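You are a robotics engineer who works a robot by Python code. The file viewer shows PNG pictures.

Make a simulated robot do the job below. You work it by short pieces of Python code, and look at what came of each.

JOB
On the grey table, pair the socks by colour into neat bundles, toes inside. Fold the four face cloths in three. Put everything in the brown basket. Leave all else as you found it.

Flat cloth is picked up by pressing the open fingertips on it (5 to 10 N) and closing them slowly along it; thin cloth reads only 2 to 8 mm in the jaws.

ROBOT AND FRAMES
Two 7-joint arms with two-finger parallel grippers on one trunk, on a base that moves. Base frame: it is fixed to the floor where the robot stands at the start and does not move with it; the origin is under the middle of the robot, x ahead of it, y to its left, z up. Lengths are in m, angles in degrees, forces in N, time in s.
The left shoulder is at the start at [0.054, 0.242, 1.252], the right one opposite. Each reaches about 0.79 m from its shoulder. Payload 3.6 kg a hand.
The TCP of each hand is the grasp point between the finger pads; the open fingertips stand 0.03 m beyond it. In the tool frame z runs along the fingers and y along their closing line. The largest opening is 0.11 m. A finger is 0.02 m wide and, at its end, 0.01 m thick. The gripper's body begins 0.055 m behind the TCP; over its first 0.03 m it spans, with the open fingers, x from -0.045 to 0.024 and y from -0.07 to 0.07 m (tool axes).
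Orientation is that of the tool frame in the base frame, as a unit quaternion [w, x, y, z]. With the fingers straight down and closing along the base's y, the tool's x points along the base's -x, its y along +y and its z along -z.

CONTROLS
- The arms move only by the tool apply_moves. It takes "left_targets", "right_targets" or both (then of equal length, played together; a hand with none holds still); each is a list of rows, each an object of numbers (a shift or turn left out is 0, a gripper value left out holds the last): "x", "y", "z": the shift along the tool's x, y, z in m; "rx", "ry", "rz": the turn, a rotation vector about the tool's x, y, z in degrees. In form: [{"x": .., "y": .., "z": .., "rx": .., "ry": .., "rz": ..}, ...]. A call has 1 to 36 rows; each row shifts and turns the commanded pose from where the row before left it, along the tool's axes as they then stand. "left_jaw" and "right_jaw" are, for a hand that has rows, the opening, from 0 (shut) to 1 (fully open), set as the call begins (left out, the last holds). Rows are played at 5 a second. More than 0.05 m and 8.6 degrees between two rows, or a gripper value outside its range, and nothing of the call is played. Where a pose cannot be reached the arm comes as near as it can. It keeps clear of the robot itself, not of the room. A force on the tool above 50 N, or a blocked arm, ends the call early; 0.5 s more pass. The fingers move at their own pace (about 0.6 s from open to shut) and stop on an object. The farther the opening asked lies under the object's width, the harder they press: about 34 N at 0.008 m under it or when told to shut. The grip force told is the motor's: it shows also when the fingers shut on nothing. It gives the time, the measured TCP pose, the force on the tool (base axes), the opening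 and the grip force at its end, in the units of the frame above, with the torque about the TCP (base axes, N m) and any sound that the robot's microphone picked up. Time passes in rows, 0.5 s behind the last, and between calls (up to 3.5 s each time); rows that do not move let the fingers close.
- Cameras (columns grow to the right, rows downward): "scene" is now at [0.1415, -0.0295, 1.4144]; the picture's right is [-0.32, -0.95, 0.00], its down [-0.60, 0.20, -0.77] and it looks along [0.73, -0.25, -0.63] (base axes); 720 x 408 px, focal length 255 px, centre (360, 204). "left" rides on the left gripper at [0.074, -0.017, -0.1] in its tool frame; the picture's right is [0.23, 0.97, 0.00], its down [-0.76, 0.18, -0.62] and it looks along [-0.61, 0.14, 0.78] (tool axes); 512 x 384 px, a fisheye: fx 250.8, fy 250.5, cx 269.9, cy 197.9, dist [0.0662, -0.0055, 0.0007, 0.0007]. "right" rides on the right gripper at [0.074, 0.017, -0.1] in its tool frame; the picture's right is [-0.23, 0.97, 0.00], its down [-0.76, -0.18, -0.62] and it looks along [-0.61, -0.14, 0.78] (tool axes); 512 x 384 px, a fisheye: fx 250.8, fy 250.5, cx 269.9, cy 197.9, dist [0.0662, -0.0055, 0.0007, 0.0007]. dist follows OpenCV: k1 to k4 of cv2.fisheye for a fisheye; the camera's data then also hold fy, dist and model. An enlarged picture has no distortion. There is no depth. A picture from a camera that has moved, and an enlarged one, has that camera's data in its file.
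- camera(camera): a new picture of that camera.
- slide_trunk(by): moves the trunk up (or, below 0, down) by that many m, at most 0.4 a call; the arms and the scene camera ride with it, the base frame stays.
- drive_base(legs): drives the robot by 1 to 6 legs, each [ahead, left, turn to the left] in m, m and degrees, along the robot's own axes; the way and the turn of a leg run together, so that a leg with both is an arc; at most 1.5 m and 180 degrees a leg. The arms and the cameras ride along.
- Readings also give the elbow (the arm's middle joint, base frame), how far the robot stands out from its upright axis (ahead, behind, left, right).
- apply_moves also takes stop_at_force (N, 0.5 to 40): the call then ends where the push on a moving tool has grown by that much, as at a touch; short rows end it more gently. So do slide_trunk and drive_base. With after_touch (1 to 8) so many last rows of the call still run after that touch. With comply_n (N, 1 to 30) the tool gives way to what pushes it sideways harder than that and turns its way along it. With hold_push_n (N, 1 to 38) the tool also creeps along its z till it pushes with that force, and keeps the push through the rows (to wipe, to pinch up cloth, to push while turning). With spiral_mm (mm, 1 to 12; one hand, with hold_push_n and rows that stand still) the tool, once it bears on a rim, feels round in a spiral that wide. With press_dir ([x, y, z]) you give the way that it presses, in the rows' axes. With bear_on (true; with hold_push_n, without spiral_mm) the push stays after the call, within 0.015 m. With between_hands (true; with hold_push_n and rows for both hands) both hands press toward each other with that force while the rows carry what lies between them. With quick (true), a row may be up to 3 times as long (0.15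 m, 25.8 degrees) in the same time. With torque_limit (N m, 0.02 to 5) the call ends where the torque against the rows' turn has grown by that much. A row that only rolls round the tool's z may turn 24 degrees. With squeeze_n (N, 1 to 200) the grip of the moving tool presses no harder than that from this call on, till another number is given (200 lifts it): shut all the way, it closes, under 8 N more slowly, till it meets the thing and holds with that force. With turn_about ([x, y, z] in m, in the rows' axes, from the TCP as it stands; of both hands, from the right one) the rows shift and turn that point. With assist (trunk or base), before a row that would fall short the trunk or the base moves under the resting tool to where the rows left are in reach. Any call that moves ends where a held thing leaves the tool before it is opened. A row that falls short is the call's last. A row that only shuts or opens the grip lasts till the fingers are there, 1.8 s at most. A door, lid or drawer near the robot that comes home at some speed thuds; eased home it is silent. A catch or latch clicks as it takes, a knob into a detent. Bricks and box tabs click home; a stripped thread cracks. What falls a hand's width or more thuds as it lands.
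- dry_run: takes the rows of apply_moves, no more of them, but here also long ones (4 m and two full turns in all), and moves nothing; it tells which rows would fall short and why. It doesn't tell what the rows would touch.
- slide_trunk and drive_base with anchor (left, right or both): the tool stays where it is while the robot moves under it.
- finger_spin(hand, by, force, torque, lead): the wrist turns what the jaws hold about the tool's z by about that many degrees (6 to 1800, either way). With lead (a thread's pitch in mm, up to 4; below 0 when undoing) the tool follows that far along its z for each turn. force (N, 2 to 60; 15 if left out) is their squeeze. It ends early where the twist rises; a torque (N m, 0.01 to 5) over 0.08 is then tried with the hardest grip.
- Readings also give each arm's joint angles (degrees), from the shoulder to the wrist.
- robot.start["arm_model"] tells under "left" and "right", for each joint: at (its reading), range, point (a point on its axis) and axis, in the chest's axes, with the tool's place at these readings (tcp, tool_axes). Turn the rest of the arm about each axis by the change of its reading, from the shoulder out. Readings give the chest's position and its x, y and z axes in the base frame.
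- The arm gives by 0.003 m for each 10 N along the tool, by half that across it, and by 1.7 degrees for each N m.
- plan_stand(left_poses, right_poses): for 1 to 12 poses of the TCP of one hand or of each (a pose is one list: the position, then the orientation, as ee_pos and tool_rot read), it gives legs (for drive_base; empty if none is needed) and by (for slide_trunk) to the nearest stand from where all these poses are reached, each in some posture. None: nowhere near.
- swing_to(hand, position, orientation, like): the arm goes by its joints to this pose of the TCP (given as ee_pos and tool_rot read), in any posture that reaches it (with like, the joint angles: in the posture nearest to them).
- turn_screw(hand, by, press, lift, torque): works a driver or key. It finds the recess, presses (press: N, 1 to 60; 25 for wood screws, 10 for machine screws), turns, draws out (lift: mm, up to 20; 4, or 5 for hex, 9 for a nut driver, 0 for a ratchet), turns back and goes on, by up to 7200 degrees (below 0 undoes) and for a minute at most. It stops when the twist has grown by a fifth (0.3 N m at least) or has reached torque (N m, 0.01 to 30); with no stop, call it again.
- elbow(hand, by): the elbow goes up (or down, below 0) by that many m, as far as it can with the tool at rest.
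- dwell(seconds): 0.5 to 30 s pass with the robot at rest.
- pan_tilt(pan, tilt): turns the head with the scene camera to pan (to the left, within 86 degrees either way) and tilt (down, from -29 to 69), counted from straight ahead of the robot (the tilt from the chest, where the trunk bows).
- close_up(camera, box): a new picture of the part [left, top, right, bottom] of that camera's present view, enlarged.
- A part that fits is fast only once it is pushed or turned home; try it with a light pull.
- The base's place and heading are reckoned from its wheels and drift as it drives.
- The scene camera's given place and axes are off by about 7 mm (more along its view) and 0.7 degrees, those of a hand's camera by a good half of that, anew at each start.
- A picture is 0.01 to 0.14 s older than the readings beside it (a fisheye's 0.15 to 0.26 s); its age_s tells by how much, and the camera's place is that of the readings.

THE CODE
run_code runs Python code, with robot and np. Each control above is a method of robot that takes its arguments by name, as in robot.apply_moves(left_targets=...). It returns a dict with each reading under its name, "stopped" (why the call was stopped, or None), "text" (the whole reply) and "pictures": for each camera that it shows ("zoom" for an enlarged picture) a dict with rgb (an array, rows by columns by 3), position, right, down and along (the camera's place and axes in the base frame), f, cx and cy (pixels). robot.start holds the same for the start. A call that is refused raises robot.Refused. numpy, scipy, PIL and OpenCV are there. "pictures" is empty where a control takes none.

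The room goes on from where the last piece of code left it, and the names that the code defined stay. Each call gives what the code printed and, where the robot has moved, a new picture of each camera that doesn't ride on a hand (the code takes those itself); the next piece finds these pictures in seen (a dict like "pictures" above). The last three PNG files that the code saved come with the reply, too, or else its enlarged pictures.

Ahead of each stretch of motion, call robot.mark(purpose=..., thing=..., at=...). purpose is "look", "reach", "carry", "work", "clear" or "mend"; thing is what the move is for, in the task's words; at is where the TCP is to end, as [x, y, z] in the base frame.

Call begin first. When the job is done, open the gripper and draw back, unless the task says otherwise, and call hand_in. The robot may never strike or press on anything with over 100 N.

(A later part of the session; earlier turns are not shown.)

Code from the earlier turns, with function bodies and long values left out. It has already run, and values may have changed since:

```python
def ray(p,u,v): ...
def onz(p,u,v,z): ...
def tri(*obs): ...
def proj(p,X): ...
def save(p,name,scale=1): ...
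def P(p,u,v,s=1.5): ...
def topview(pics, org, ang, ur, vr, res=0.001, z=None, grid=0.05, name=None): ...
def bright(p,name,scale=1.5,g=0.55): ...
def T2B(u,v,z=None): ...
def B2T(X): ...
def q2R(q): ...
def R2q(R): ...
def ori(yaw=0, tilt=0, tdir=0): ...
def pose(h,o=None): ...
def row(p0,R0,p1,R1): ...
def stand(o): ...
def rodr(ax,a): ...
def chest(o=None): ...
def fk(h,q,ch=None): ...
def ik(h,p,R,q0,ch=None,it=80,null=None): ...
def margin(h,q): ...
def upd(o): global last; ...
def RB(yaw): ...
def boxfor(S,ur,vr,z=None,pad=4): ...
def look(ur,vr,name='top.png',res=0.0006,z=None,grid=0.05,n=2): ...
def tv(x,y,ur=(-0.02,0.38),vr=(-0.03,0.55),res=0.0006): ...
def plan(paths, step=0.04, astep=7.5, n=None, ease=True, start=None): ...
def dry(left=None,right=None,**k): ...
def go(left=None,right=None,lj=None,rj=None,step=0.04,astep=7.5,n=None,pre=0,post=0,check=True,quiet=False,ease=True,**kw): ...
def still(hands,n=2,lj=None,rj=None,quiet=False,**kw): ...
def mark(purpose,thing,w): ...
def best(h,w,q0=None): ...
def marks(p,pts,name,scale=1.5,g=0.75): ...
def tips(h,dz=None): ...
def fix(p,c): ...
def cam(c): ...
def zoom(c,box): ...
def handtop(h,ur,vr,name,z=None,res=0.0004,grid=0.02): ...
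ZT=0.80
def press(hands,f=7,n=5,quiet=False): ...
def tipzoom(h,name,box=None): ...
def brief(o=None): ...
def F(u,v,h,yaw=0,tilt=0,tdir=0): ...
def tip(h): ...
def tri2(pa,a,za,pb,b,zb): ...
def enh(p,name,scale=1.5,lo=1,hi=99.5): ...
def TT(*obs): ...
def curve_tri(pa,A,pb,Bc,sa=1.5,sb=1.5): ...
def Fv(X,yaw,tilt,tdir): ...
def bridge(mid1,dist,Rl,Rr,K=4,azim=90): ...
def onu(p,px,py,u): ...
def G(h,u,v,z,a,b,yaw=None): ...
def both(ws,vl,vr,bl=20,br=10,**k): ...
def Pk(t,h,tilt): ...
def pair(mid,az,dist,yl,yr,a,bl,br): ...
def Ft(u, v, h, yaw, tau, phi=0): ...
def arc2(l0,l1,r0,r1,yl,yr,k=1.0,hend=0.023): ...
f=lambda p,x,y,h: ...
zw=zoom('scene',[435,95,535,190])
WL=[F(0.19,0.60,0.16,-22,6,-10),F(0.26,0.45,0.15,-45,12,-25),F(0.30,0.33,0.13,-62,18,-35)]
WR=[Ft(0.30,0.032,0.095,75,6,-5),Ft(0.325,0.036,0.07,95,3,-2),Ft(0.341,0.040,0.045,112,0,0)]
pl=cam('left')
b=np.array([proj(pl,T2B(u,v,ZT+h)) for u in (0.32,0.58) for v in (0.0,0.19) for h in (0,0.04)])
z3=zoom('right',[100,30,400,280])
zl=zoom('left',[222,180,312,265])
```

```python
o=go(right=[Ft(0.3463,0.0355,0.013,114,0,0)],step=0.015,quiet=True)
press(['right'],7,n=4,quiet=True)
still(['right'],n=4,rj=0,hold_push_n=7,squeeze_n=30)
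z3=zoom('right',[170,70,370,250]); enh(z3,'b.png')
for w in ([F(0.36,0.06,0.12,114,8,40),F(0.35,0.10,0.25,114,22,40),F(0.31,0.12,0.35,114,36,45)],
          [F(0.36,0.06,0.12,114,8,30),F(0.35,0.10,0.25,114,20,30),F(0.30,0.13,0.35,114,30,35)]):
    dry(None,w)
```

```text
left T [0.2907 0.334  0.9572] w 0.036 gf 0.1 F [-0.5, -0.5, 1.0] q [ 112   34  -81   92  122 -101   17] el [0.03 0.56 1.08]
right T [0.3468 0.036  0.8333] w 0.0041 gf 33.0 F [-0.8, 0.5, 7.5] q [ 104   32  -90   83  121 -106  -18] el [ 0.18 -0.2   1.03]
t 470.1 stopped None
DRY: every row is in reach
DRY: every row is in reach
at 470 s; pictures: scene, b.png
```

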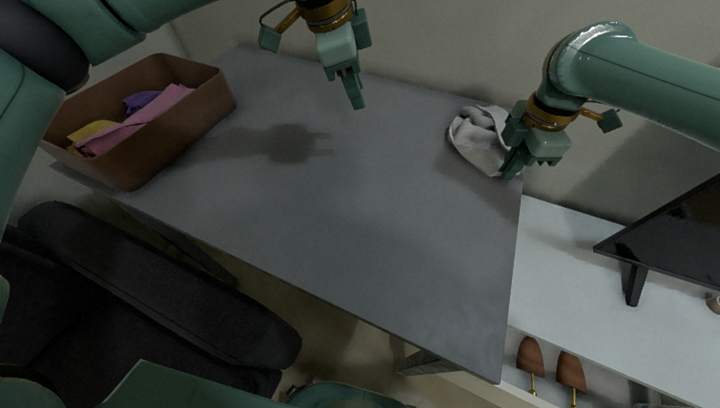

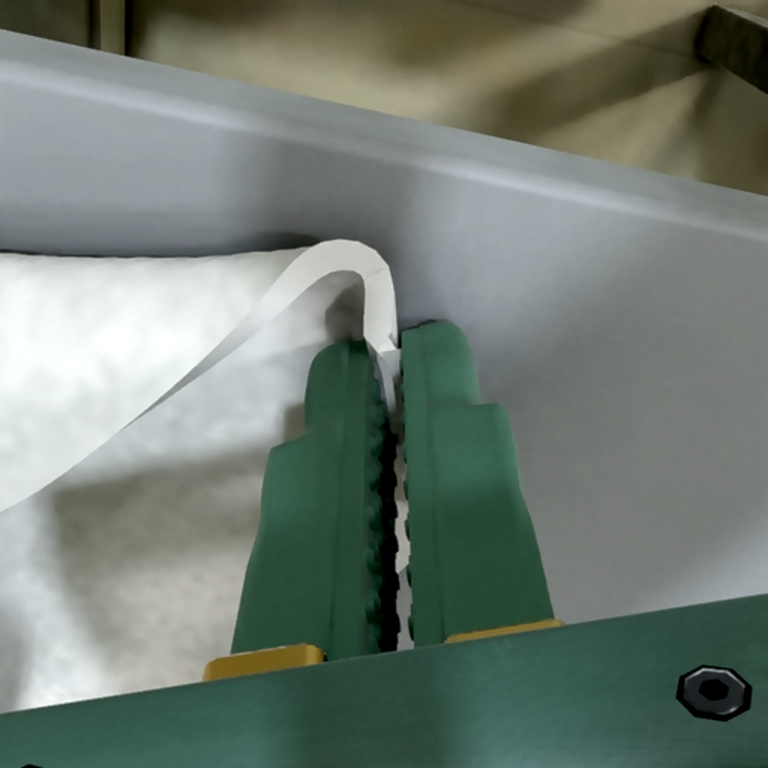

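```python
WR=[F(0.36,0.055,0.12,114,8,30),F(0.35,0.09,0.25,116,20,30),F(0.30,0.11,0.35,120,30,35)]
WL=[F(0.28,0.33,0.135,-64,32,-52),F(0.255,0.325,0.145,-66,48,-62),F(0.235,0.315,0.155,-68,62,-68)]
mark('work','white face cloth',WR[-1])
o=go(left=WL,right=WR,step=0.03,post=3,lj=0.05)
pl=cam('left'); enh(pl,'a.png')
z2=zoom('scene',[380,0,620,190]); enh(z2,'b.png')
z3=zoom('right',[150,0,400,230]); enh(z3,'c.png')
```

```text
left T [0.2256 0.3399 0.9694] w 0.05 gf 0.1 F [-1.8, -0.4, 1.9] q [ 82  57 -56 110 134 -63 -22] el [-0.08  0.64  0.98]
right T [0.2884 0.101  1.1729] w 0.0037 gf 31.8 F [-1.1, 0.9, -0.6] q [ 137   30  -77   90  136 -115   -7] el [ 0.14 -0.2   1.2 ]
t 473.6 stopped None
at 475 s; pictures: scene, a.png, b.png, c.png
```

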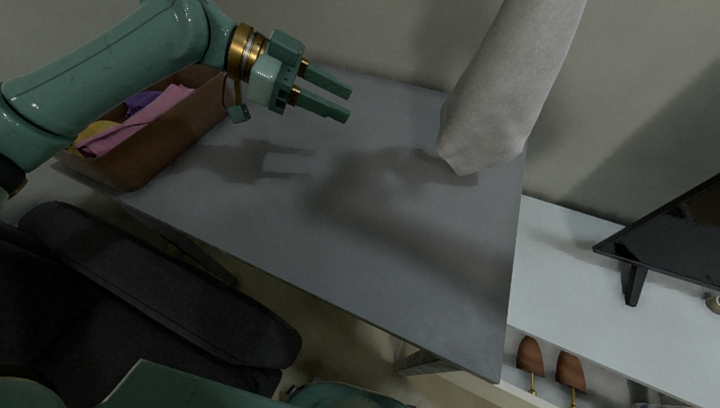

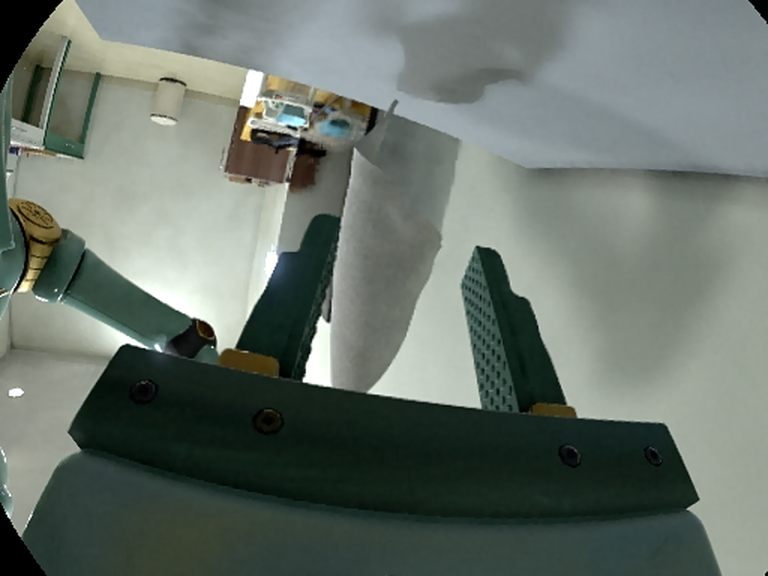

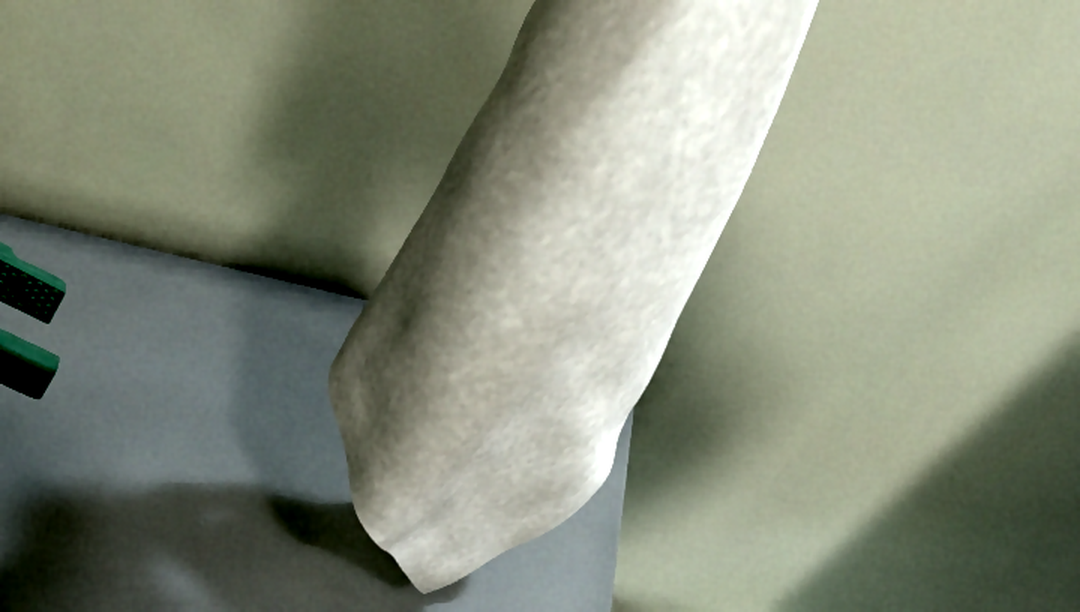

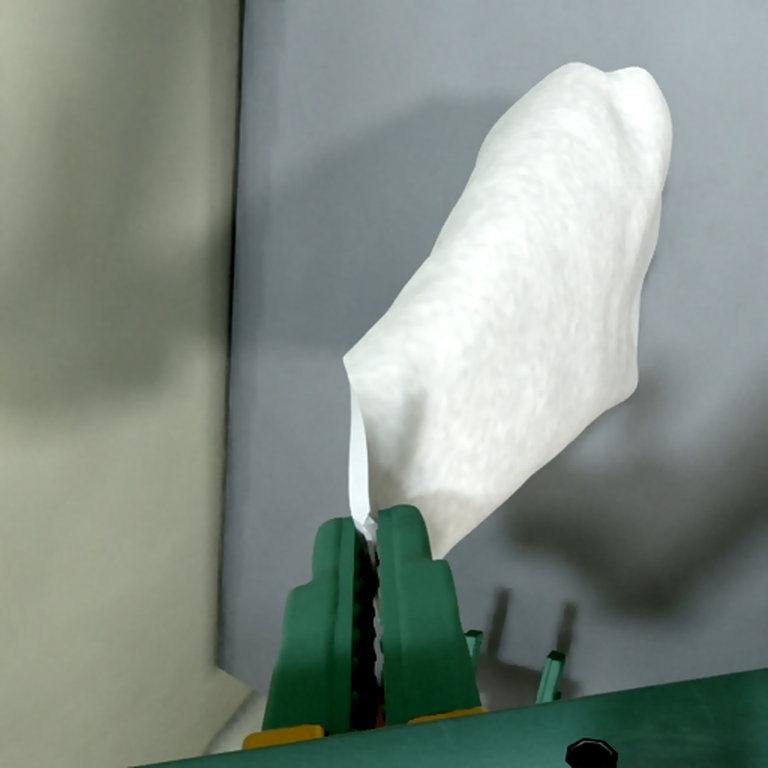

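```python
zl=zoom('left',[170,50,380,270]); a=zl['rgb'][::-1,::-1].astype(np.float32); a=np.clip((a-60)/(200-60),0,1)*255; save(a.astype(np.uint8),'a.png',1.5)
print(tip('right'))
for w in ([F(0.30,0.11,0.35,165,30,35),F(0.30,0.11,0.35,210,30,35)],[F(0.30,0.11,0.35,165,30,35),F(0.30,0.11,0.35,230,30,35)],[F(0.30,0.11,0.35,60,30,35),F(0.30,0.11,0.35,0,30,35),F(0.30,0.11,0.35,-40,30,35)]): dry(None,w)
print(robot.start['arm_model']['right'] if not isinstance(robot.start['arm_model']['right'],dict) else {k:(v if k!='joints' else [j['range'] for j in v]) for k,v in robot.start['arm_model']['right'].items()})
```

```text
[0.3005 0.1096 0.3469]
DRY: every row is in reach
DRY: every row is in reach
DRY: every row is in reach
{'at': [114.1, 57.79, -122.3, 115.32, -112.32, 84.6, -150.65], 'range': [[-66.0, 170.0], [-23.0, 147.0], [-147.0, 147.0], [2.0, 144.0], [-164.0, 164.0], [-164.0, 164.0], [-172.0, 172.0]], 'point': [[0.0193, -0.1735, 0.0002], [0.0193, -0.2415, 0.0003], [0.0649, -0.3207, 0.0207], [0.1965, -0.4924, 0.0626], [0.2736, -0.4382, 0.041], [0.3871, -0.2876, -0.0118], [0.3922, -0.2877, -0.0666]], 'axis': [[0.0, -1.0, 0.0002], [0.4088, -0.0002, -0.9126], [0.4864, -0.8461, 0.218], [0.0671, 0.285, 0.9562], [0.5795, 0.769, -0.2699], [-0.3829, 0.7493, -0.5403], [0.0935, -0.0027, -0.9956]], 'slides': [False, False, False, False, False, False, False], 'tcp': [0.4048, -0.2881, -0.201], 'tool_axes': [[-0.9956, -0.0097, -0.0935], [-0.0094, 1.0, -0.0036], [0.0935, -0.0027, -0.9956]]}
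at 478 s; pictures: scene, a.png
```

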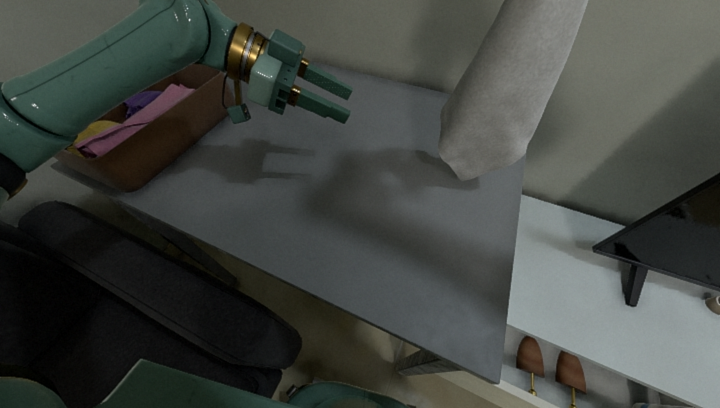

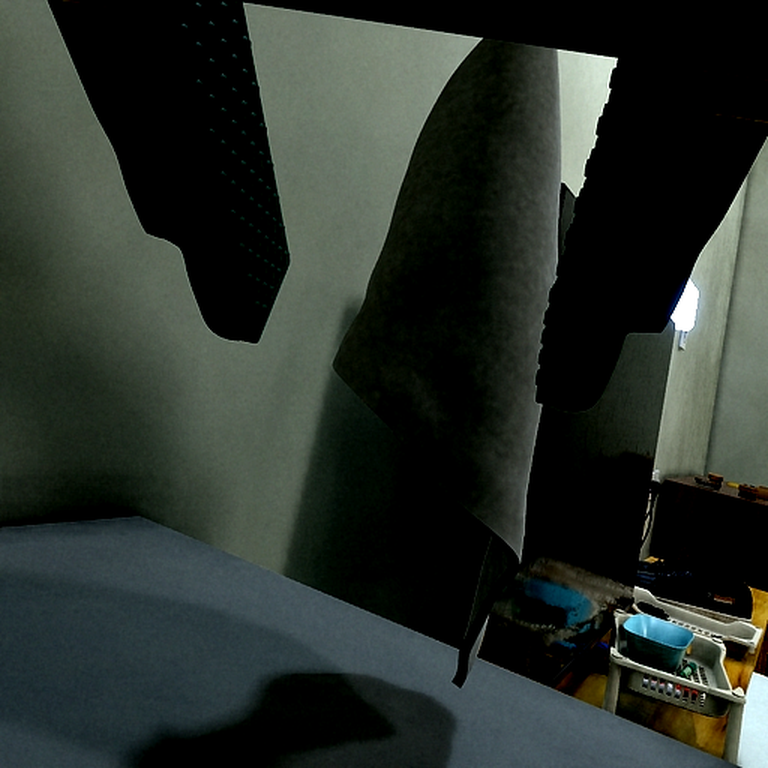

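```python
import io,contextlib
def ok(l,r):
    with contextlib.redirect_stdout(io.StringIO()): t=dry(l,r)
    return t
for (u,v,h) in ((0.24,0.10,0.335),(0.27,0.10,0.335)):
  for yaw in (180,200):
    for tilt,tdir in ((10,60),(20,60),(20,100),(30,100),(15,35)):
        print(u,v,yaw,tilt,tdir,ok(None,[F((u+0.3)/2,v,h+0.005,(yaw+120)/2,(tilt+30)/2,(tdir+35)/2),F(u,v,h,yaw,tilt,tdir)])[:110])
```

```text
0.24 0.1 180 10 60 right hand would fall short: row 2 (row 2: joint 5 at its end (1 is at the shoulder); short by 0.003 m and 4.0
0.24 0.1 180 20 60 every row is in reach
0.24 0.1 180 20 100 right hand would fall short: row 2 (row 2: joint 5 at its end (1 is at the shoulder); short by 0.006 m and 6.0
0.24 0.1 180 30 100 every row is in reach
0.24 0.1 180 15 35 every row is in reach
0.24 0.1 200 10 60 right hand would fall short: row 2 (row 2: joint 5 at its end (1 is at the shoulder); short by 0.005 m and 6.0
0.24 0.1 200 20 60 every row is in reach
0.24 0.1 200 20 100 right hand would fall short: row 2 (row 2: joint 5 at its end (1 is at the shoulder); short by 0.006 m and 8.0
0.24 0.1 200 30 100 every row is in reach
0.24 0.1 200 15 35 every row is in reach
0.27 0.1 180 10 60 every row is in reach
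0.27 0.1 180 20 60 every row is in reach
0.27 0.1 180 20 100 right hand would fall short: row 2 (row 2: joint 5 at its end (1 is at the shoulder); short by 0.002 m and 4.0
0.27 0.1 180 30 100 every row is in reach
0.27 0.1 180 15 35 every row is in reach
0.27 0.1 200 10 60 every row is in reach
0.27 0.1 200 20 60 every row is in reach
0.27 0.1 200 20 100 right hand would fall short: row 2 (row 2: joint 5 at its end (1 is at the shoulder); short by 0.001 m and 6.0
0.27 0.1 200 30 100 every row is in reach
0.27 0.1 200 15 35 every row is in reach
at 478 s; pictures: scene
```

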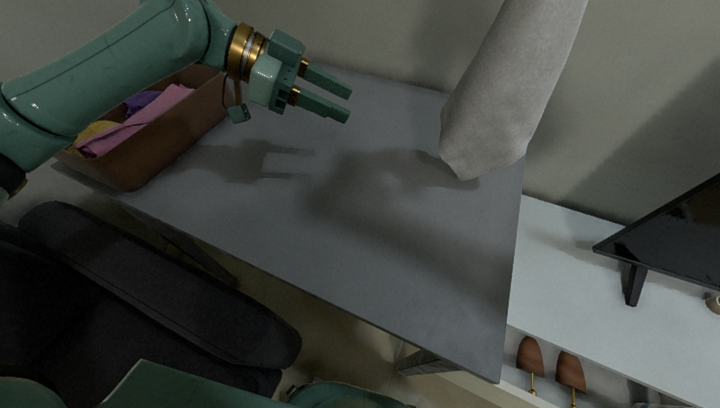

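```python
WR=[F(0.28,0.10,0.348,165,23,45),F(0.265,0.095,0.345,207,17,55)]
mark('work','white face cloth',WR[-1])
o=go(right=WR,step=0.03,astep=7,post=4)
zl=zoom('left',[130,50,340,270]); a=zl['rgb'][::-1,::-1].astype(np.float32); lo,hi=np.percentile(a,2),np.percentile(a,98); a=np.clip((a-lo)/(hi-lo),0,1)*255; save(a.astype(np.uint8),'a.png',1.5)
z2=zoom('scene',[390,20,630,220]); enh(z2,'b.png')
z3=zoom('right',[120,0,400,250]); enh(z3,'c.png')
```

```text
left T [0.2256 0.34   0.9692] w 0.05 gf 0.1 F [-1.7, -0.5, 1.9] q [ 82  57 -56 110 134 -63 -22] el [-0.08  0.64  0.98]
right T [0.2604 0.0882 1.1741] w 0.0041 gf 32.2 F [-0.8, 0.8, -0.5] q [ 133   26  -69   83  158 -138  -79] el [ 0.16 -0.18  1.19]
t 481.5 stopped None
at 483 s; pictures: scene, a.png, b.png, c.png
```

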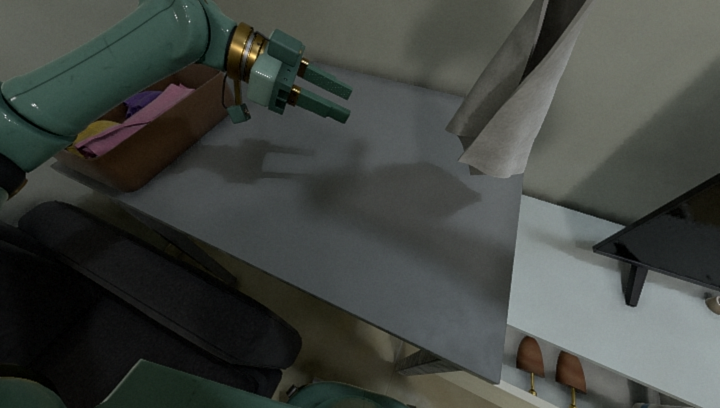

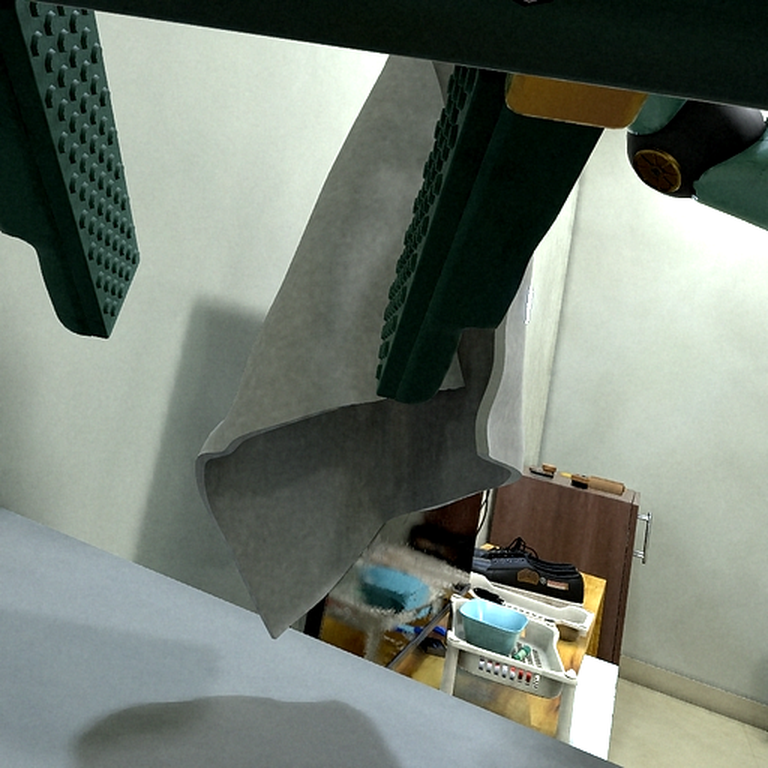

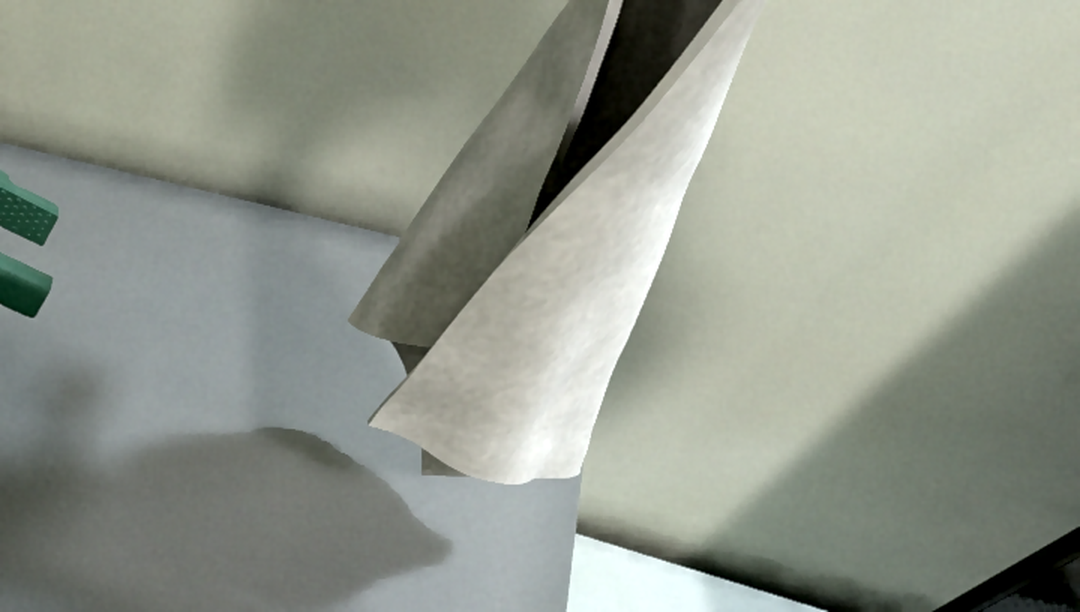

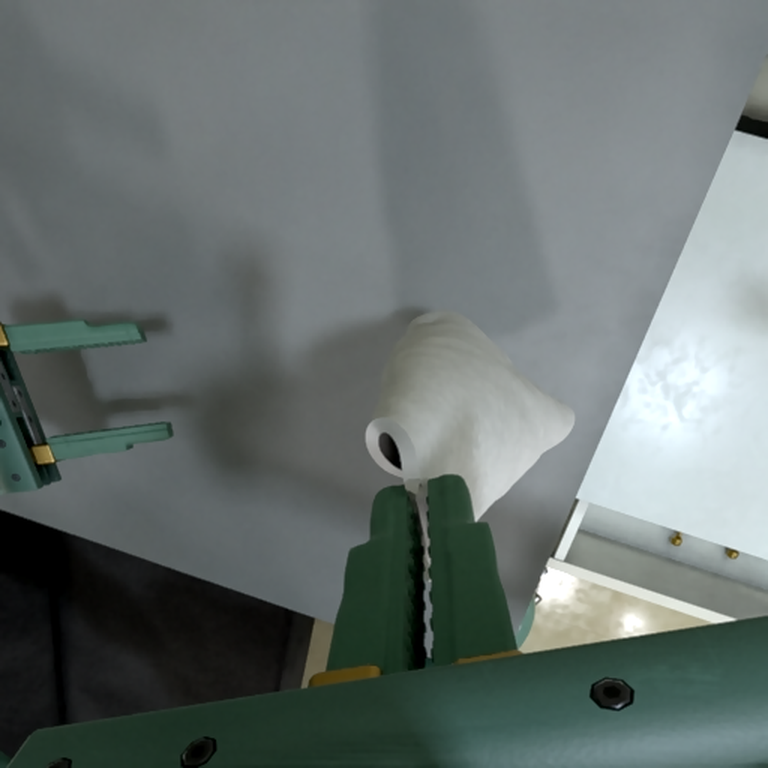

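```python
zl2=zoom('left',[175,95,265,185]); a=zl2['rgb'][::-1,::-1].astype(np.float32); lo,hi=np.percentile(a,2),np.percentile(a,98); a=np.clip((a-lo)/(hi-lo),0,1)*255; save(a.astype(np.uint8),'a.png',1.5)
fl=lambda pts:[(768-x,768-y) for x,y in pts]
edgeL=fl([(505,300),(500,360),(490,400),(482,435),(485,455),(505,465),(520,476),(490,488),(440,505),(385,525),(330,585),(275,637)])
curve_tri(z2,[(530,232),(480,295),(430,352),(395,398),(370,423),(400,435),(440,460),(500,483),(580,473)],zl,edgeL)
print('C',TT(P(z2,422,474),P(zl,*fl([(275,637)])[0])))
print('Dfold',TT(P(z2,349,321),P(zl,*fl([(200,455)])[0])))
```

```text
(530, 232) [0.2302 0.1147 0.2096] [0.0135, 0.0135] [263. 468.]
(480, 295) [0.2227 0.1246 0.1982] [0.0024, 0.0024] [263. 468.]
(430, 352) [0.2184 0.1335 0.1741] [0.0001, 0.0001] [267. 418.]
(395, 398) [0.2194 0.1387 0.1461] [0.0001, 0.0001] [282. 349.]
(370, 423) [0.2148 0.1446 0.1322] [0.0001, 0.0001] [278. 311.]
(400, 435) [0.2146 0.1305 0.1308] [0.0001, 0.0001] [271. 307.]
(440, 460) [0.2247 0.1085 0.1145] [0.0, 0.0] [292. 275.]
(500, 483) [0.3054 0.0593 0.037 ] [0.0, 0.0] [453. 169.]
(580, 473) [0.2285 0.0534 0.127 ] [0.0002, 0.0002] [274. 308.]
C (array([0.3059, 0.1005, 0.026 ]), [0.0007, 0.0007])
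Dfold (array([0.3231, 0.1724, 0.1056]), [0.002, 0.002])
at 483 s; pictures: a.png
```

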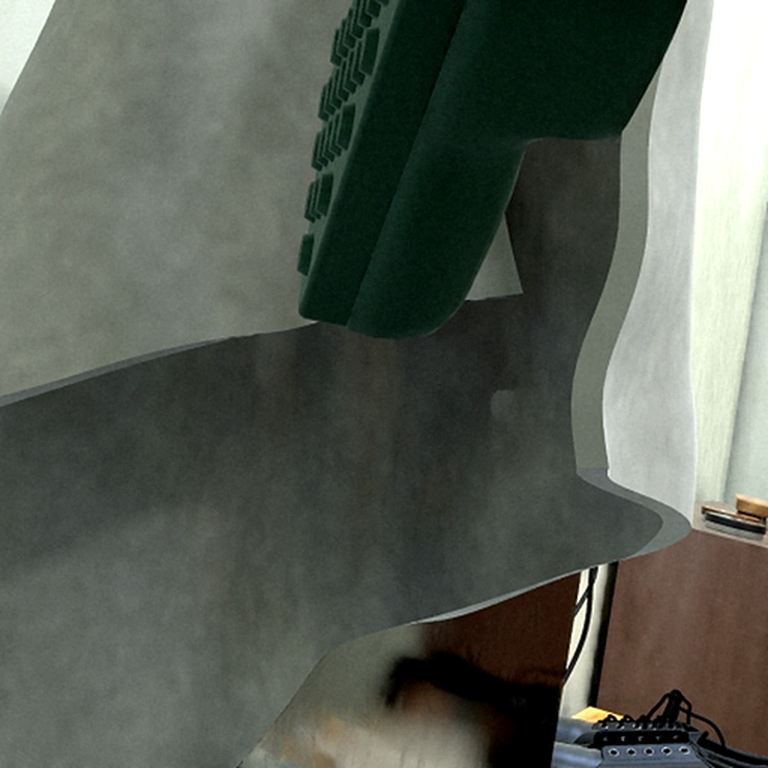

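```python
print('B',TT(P(z2,370,423),P(zl2,768-592,768-472)))
curve_tri(z2,[(352,323),(370,334),(395,342),(428,346)],zl,fl([(200,458),(235,447),(260,432),(310,416),(370,403),(410,396),(463,387)]))
curve_tri(z2,[(385,428),(400,435),(420,447),(440,460),(470,475),(500,483),(540,480),(580,473)],zl2,fl([(592,474),(630,492),(665,508),(685,526)]))
curve_tri(z2,[(385,408),(405,383),(430,352),(455,323)],zl2,fl([(592,472),(588,420),(590,370),(612,310),(630,240),(635,130),(655,60)]))
for vv in (0.17,0.15,0.13,0.11,0.09,0.07):
    # ray through D at plane v
    p0=B2T(onz(zl2,(768-520)/1.5,(768-294)/1.5,ZT+0.14)); c=B2T(zl2['position']); d=p0-c; X=c+d*(vv-c[1])/d[1]; X[2]-=ZT
    print(np.round(X,3),round(float(np.linalg.norm(X-tip('right'))),3), np.round(proj(z2,T2B(X[0],X[1],X[2]+ZT))*1.5))
print(tip('right'))
```

```text
B (array([0.2153, 0.1446, 0.1326]), [0.0005, 0.0005])
(352, 323) [0.2815 0.1688 0.1324] [0.0, 0.0] [461. 351.]
(370, 334) [0.2655 0.1585 0.1406] [0.0, 0.0] [411. 362.]
(395, 342) [0.2588 0.1465 0.1448] [0.0, 0.0] [384. 367.]
(428, 346) [0.2617 0.1319 0.1453] [0.0, 0.0] [380. 368.]
(385, 428) [0.2151 0.1377 0.1319] [0.0, 0.0] [164. 288.]
(400, 435) [0.2144 0.1306 0.1311] [0.0, 0.0] [152. 282.]
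(420, 447) [0.2122 0.1208 0.1298] [0.0, 0.0] [127. 271.]
(440, 460) [0.2096 0.111  0.1283] [0.0, 0.0] [101. 258.]
(470, 475) [0.2088 0.0969 0.1258] [0.0, 0.0] [ 85. 243.]
(500, 483) [0.2104 0.084  0.1249] [0.0, 0.0] [ 84. 243.]
(540, 480) [0.2179 0.0687 0.1265] [0.0, 0.0] [114. 265.]
(580, 473) [0.2284 0.0535 0.1274] [0.0, 0.0] [158. 286.]
(385, 408) [0.218  0.141  0.1404] [0.0, 0.0] [180. 351.]
(405, 383) [0.2174 0.1376 0.1568] [0.0, 0.0] [156. 459.]
(430, 352) [0.2177 0.1336 0.1746] [0.0, 0.0] [136. 573.]
(455, 323) [0.2188 0.1295 0.1895] [0.0, 0.0] [125. 665.]
[0.224 0.17  0.155] 0.208 [333. 355.]
[0.228 0.15  0.156] 0.201 [381. 360.]
[0.233 0.13  0.157] 0.195 [430. 366.]
[0.237 0.11  0.157] 0.191 [479. 372.]
[0.242 0.09  0.158] 0.189 [529. 377.]
[0.246 0.07  0.158] 0.19 [580. 383.]
[0.2654 0.0955 0.3454]
at 483 s; pictures: none, as the robot has not moved
```

```python
wg=F(0.2135,0.123,0.139,-86,84,-86); wp=F(0.210,0.172,0.144,-86,84,-86)
mark('reach','white face cloth',wg)
print(ok([F(0.218,0.24,0.15,-78,75,-78),wp,wg],None))
o=go(left=[F(0.218,0.24,0.15,-78,75,-78),wp],lj=0.026,step=0.025,post=2)
zl=zoom('left',[190,70,350,230]); a=zl['rgb'][::-1,::-1].astype(np.float32); lo,hi=np.percentile(a,2),np.percentile(a,98); a=np.clip((a-lo)/(hi-lo),0,1)*255; save(a.astype(np.uint8),'a.png',1.5)
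z2=zoom('scene',[370,60,570,200]); enh(z2,'b.png')
```

```text
every row is in reach
left T [0.2077 0.2013 0.9464] w 0.0258 gf 0.0 F [-1.2, 0.6, 0.9] q [ 67  36 -52 105 141 -56 -45] el [-0.03  0.56  0.89]
right T [0.2604 0.0882 1.1742] w 0.0041 gf 31.9 F [-0.8, 1.2, -0.6] q [ 133   26  -69   83  158 -138  -79] el [ 0.16 -0.18  1.19]
t 485.3 stopped None
at 486 s; pictures: scene, a.png, b.png
```

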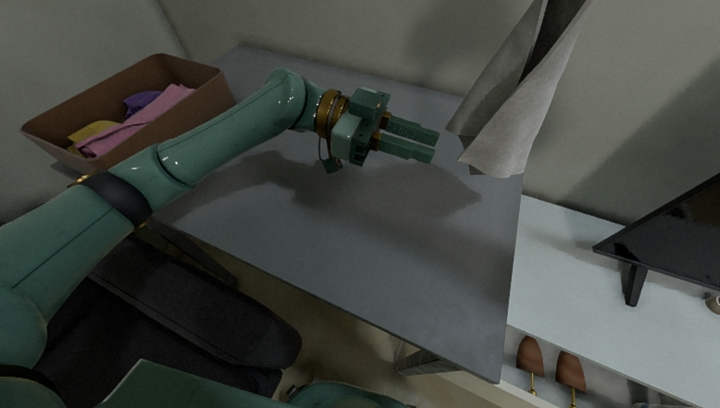

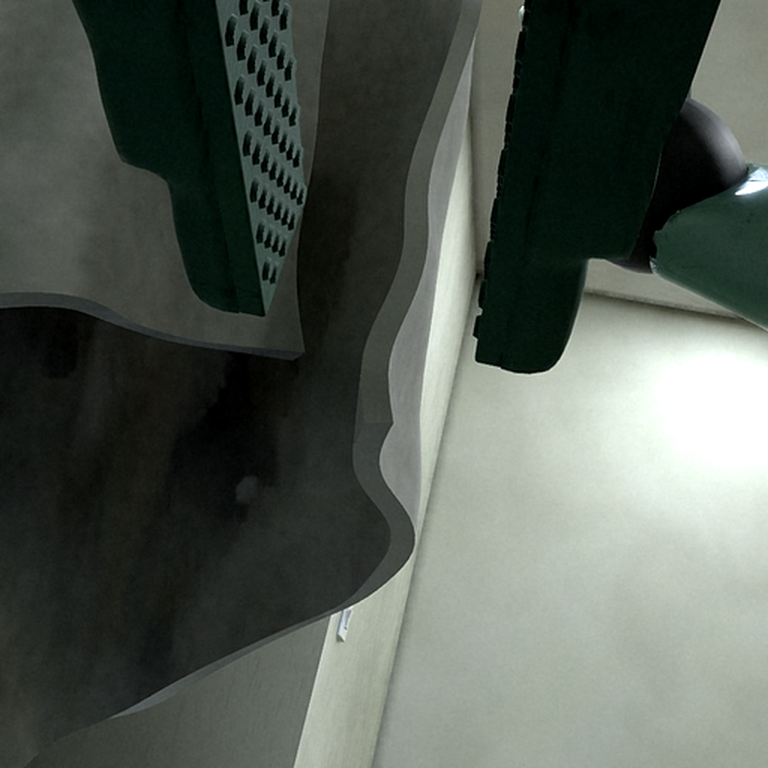

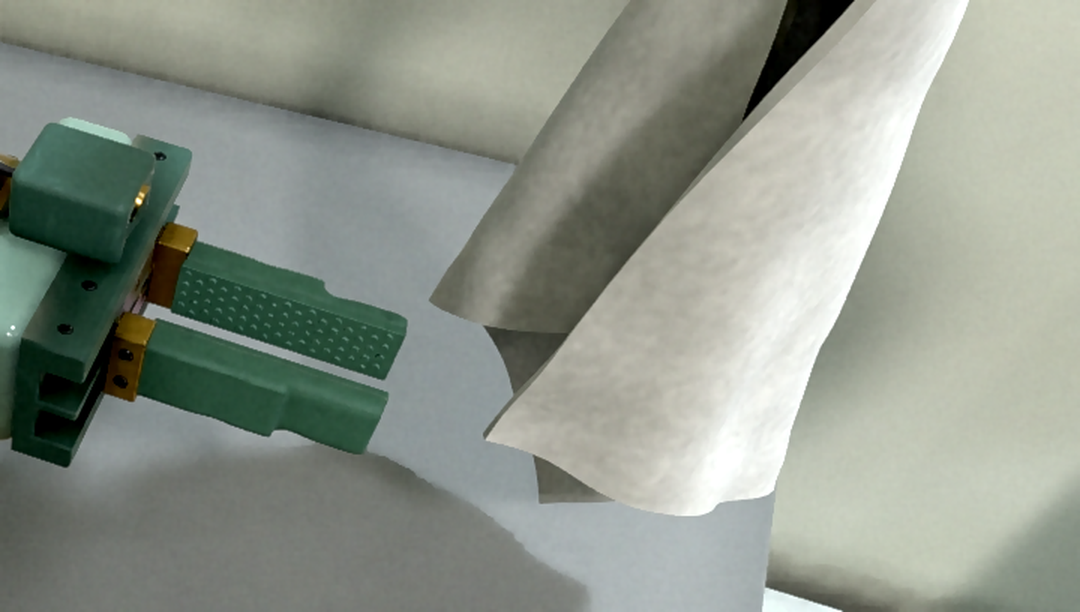

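```python
print('B',TT(P(z2,484,437),P(zl,768-375,768-423)),TT(P(zl2,768-592,768-472),P(zl,768-375,768-423)))
print('D',TT(P(zl2,768-520,768-294),P(zl,768-302,768-355)))
print(tip('left'))
```

```text
B (array([0.2114, 0.1403, 0.1336]), [0.0003, 0.0003]) (array([0.2135, 0.1421, 0.1329]), [0.0026, 0.0026])
D (array([0.2384, 0.0985, 0.1576]), [0.0015, 0.0015])
[0.2098 0.1716 0.1432]
at 486 s; pictures: none, as the robot has not moved
```

```python
wg=F(0.2115,0.118,0.1415,-87,82,-87)
o=go(left=[wg],step=0.015,post=1)
zl=zoom('left',[190,70,350,230]); a=zl['rgb'][::-1,::-1].astype(np.float32); lo,hi=np.percentile(a,2),np.percentile(a,98); a=np.clip((a-lo)/(hi-lo),0,1)*255; save(a.astype(np.uint8),'c.png',1.5)
still(['left'],n=3,lj=0,squeeze_n=30)
zl=zoom('left',[190,70,350,230]); a=zl['rgb'][::-1,::-1].astype(np.float32); lo,hi=np.percentile(a,2),np.percentile(a,98); a=np.clip((a-lo)/(hi-lo),0,1)*255; save(a.astype(np.uint8),'a.png',1.5)
z2=zoom('scene',[370,60,570,200]); enh(z2,'b.png')
```

```text
left T [0.209  0.1476 0.9458] w 0.0258 gf 0.0 F [-1.6, 0.4, 0.7] q [ 72  30 -59 105 134 -51 -41] el [0.   0.54 0.9 ]
right T [0.2602 0.0881 1.1744] w 0.0041 gf 32.0 F [-1.0, 0.7, -0.2] q [ 133   26  -69   83  158 -138  -79] el [ 0.16 -0.18  1.19]
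t 487.2 stopped None
left T [0.2095 0.1481 0.946 ] w 0.0027 gf 33.7 F [-1.3, 0.5, 1.0] q [ 72  30 -58 104 134 -51 -41] el [0.   0.54 0.9 ]
right T [0.2605 0.0881 1.1741] w 0.0041 gf 32.5 F [-1.2, 0.8, -0.2] q [ 133   26  -69   83  158 -138  -79] el [ 0.16 -0.18  1.19]
t 489.0 stopped None
at 490 s; pictures: scene, c.png, a.png, b.png
```

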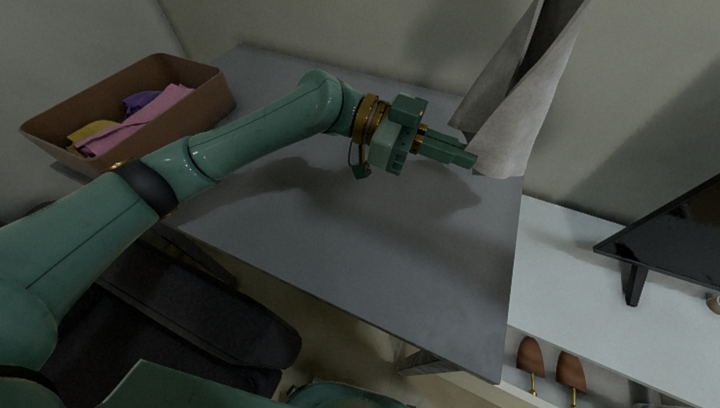

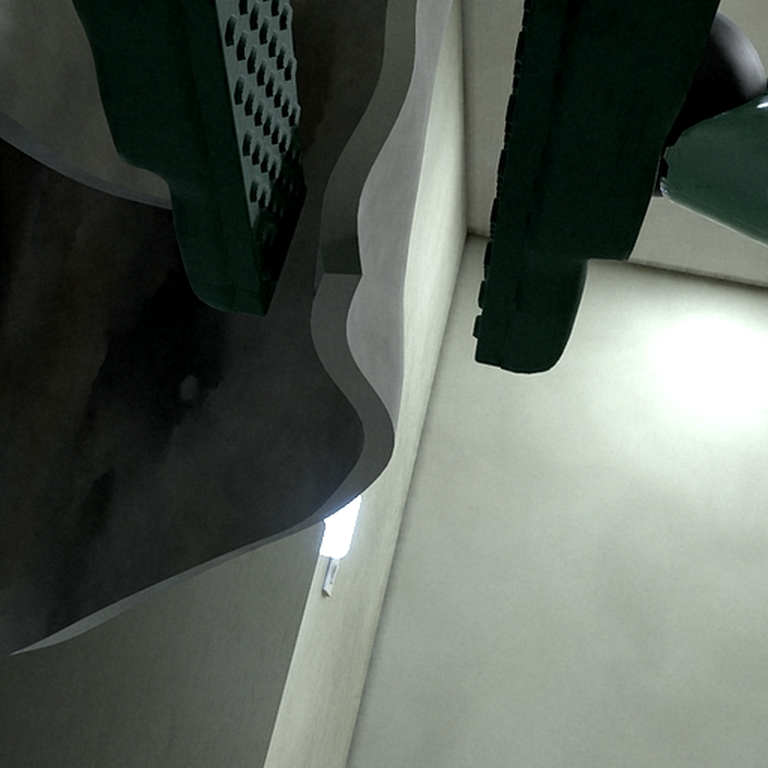

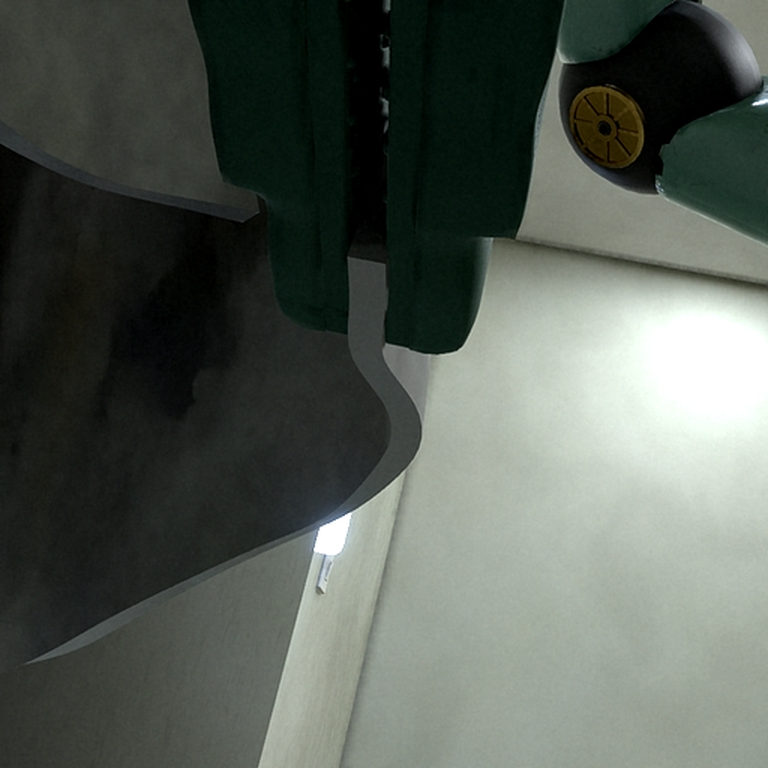

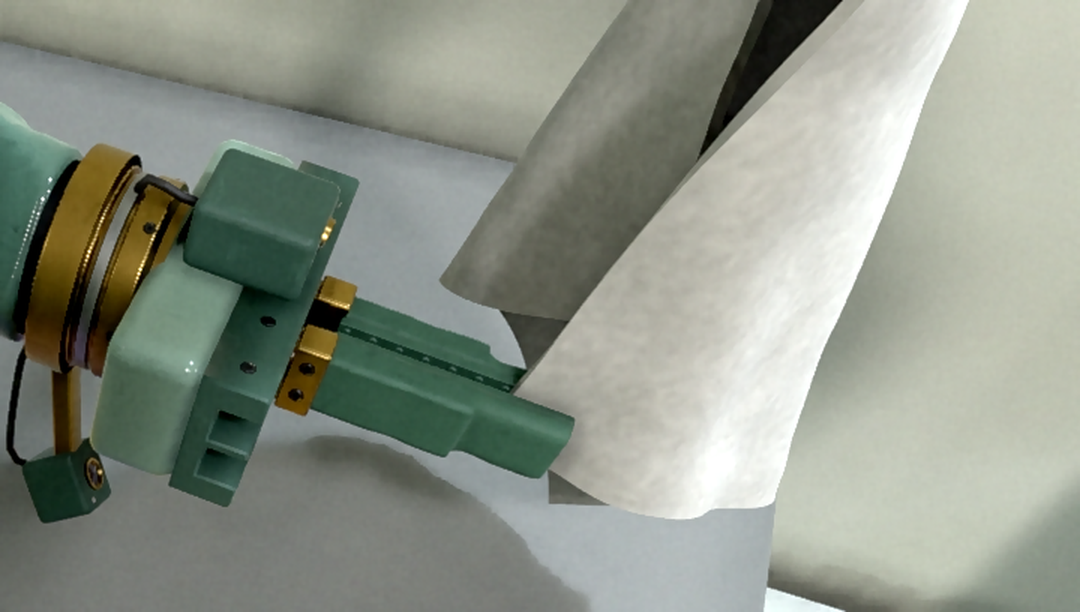

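```python
wl1,wr1=pair((0.272,0.205,0.28),90,0.214,-90,90,24,9,27)
wl,wr=bridge((0.272,0.205,0.28),0.214,wl1[1],wr1[1])
mark('work','white face cloth',wl[-1])
o=go(left=wl,right=wr,step=0.025,astep=6.5,post=3)
z1=zoom('left',[150,10,400,240]); z2=zoom('scene',[330,0,590,190]); z3=zoom('right',[150,10,400,240])
for z,n in ((z1,'a.png'),(z2,'b.png'),(z3,'c.png')): enh(z,n)
```

```text
left T [0.2601 0.316  1.1075] w 0.0027 gf 33.8 F [-0.4, -1.0, 1.3] q [ 132   33  -80   94  134 -109   -2] el [0.01 0.55 1.17]
right T [0.2607 0.0848 1.1043] w 0.0037 gf 31.4 F [-1.1, 0.9, -0.3] q [138  43 -87 110 128 -90  18] el [ 0.13 -0.27  1.18]
t 494.6 stopped None
at 495 s; pictures: scene, a.png, b.png, c.png
```

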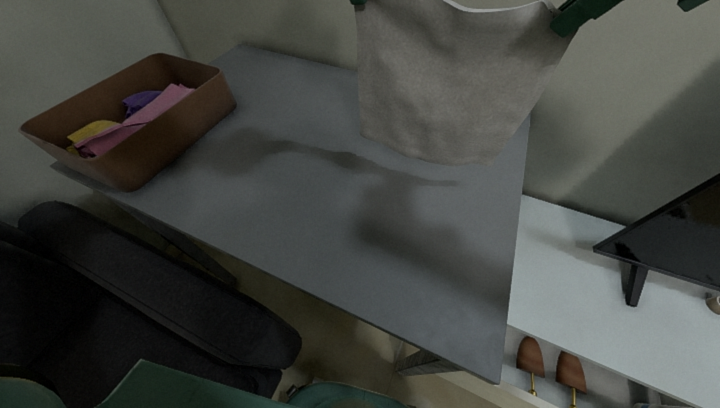

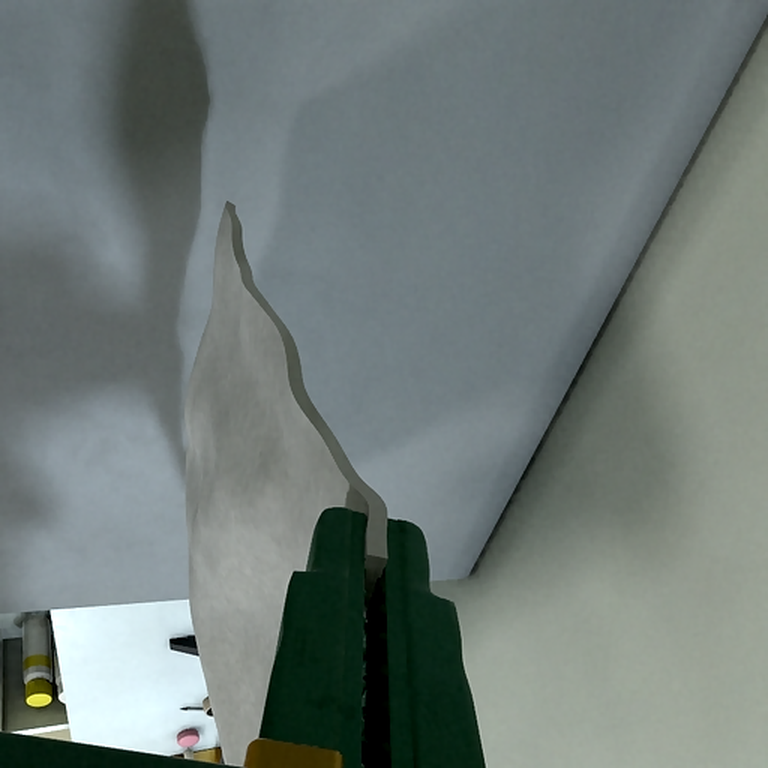

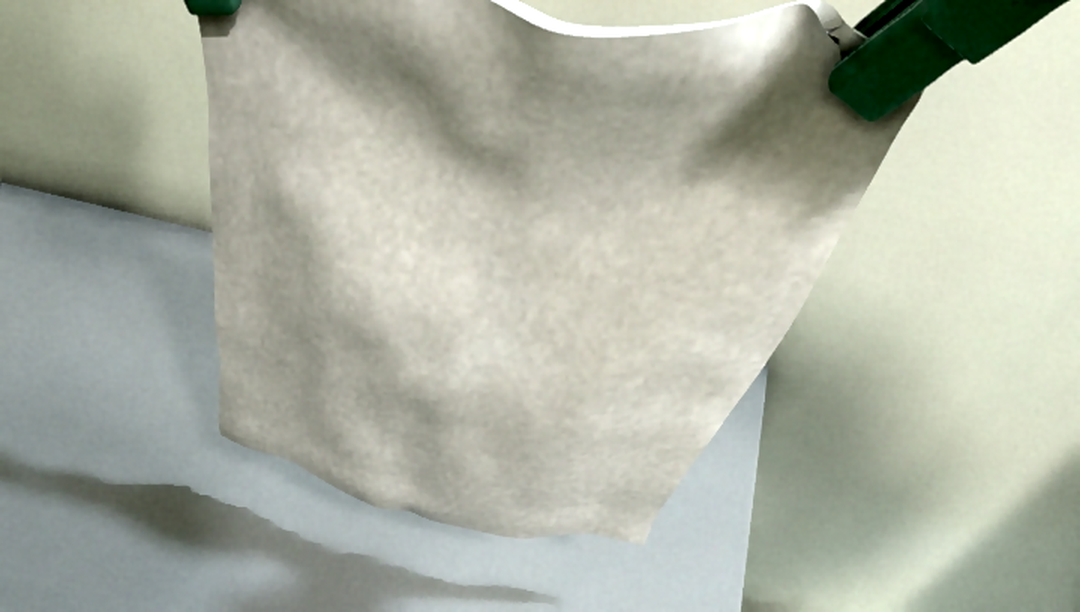

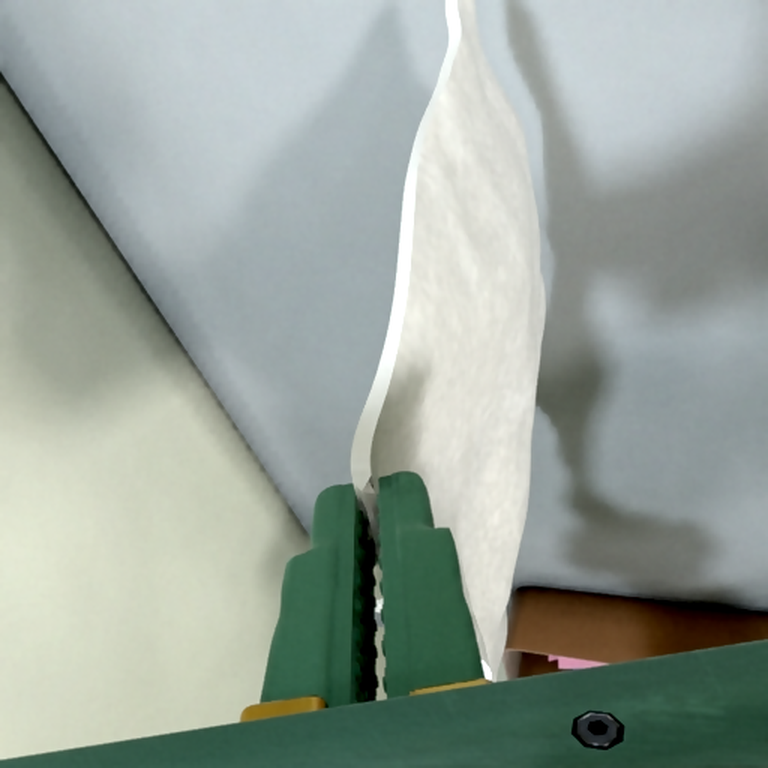

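```python
z3=zoom('right',[230,0,380,150]); enh(z3,'c.png')
print(TT(P(z2,221,433),P(z1,229,203)),tip('left'),tip('right'))
curve_tri(z2,[(300,465),(400,508),(520,537)],z1,[(229,203),(215,260),(208,320),(190,380),(185,450),(188,560)])
```

```text
(array([0.2884, 0.3212, 0.0563]), [0.0005, 0.0005]) [0.2722 0.3117 0.2804] [0.2718 0.0975 0.2795]
(300, 465) [0.2816 0.2668 0.0573] [0.0001, 0.0001] [207. 323.]
(400, 508) [0.2744 0.2036 0.0551] [0.0001, 0.0001] [187. 427.]
(520, 537) [0.2767 0.1374 0.0586] [0.0, 0.0] [187. 518.]
at 497 s; pictures: c.png
```

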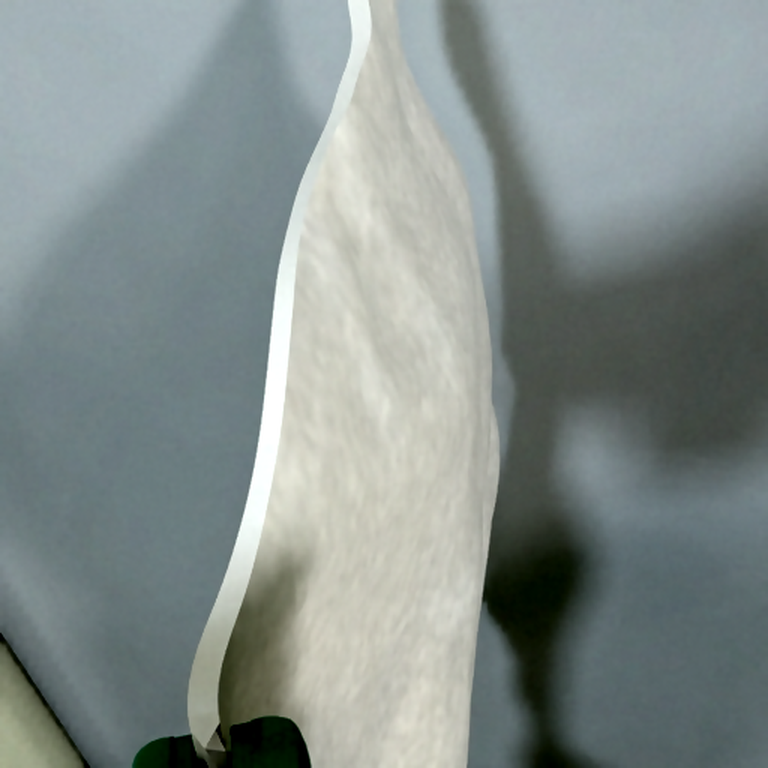

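```python
ws=[(0.292,0.245,24),(0.275,0.208,23),(0.213,0.153,17),(0.150,0.106,9)]
WL=[G('left',u,0.318,h,a,9) for u,h,a in ws]; WR=[G('right',u,0.103,h,a,26) for u,h,a in ws]
mark('work','white face cloth',WL[-1])
o=go(left=WL,right=WR,step=0.022)
z1=zoom('left',[190,30,460,250]); z2=zoom('scene',[270,80,580,320]); z3=zoom('right',[100,10,370,230])
for z,n in ((z1,'a.png'),(z3,'c.png')): enh(z,n)
pics,raw=look((0.08,0.38),(0.03,0.40),n=2,res=0.0004,grid=0.02,z=ZT+0.004)
```

```text
left T [0.1446 0.323  0.9346] w 0.0027 gf 34.0 F [-0.5, -0.5, 0.8] q [118  47 -88 125 127 -99   8] el [-0.02  0.61  1.1 ]
right T [0.1459 0.0903 0.9334] w 0.0037 gf 32.2 F [-1.4, 0.9, 0.2] q [122  47 -93 138 110 -76  36] el [ 0.14 -0.28  1.11]
t 499.5 stopped None
at 500 s; pictures: scene, a.png, c.png, top.png
```

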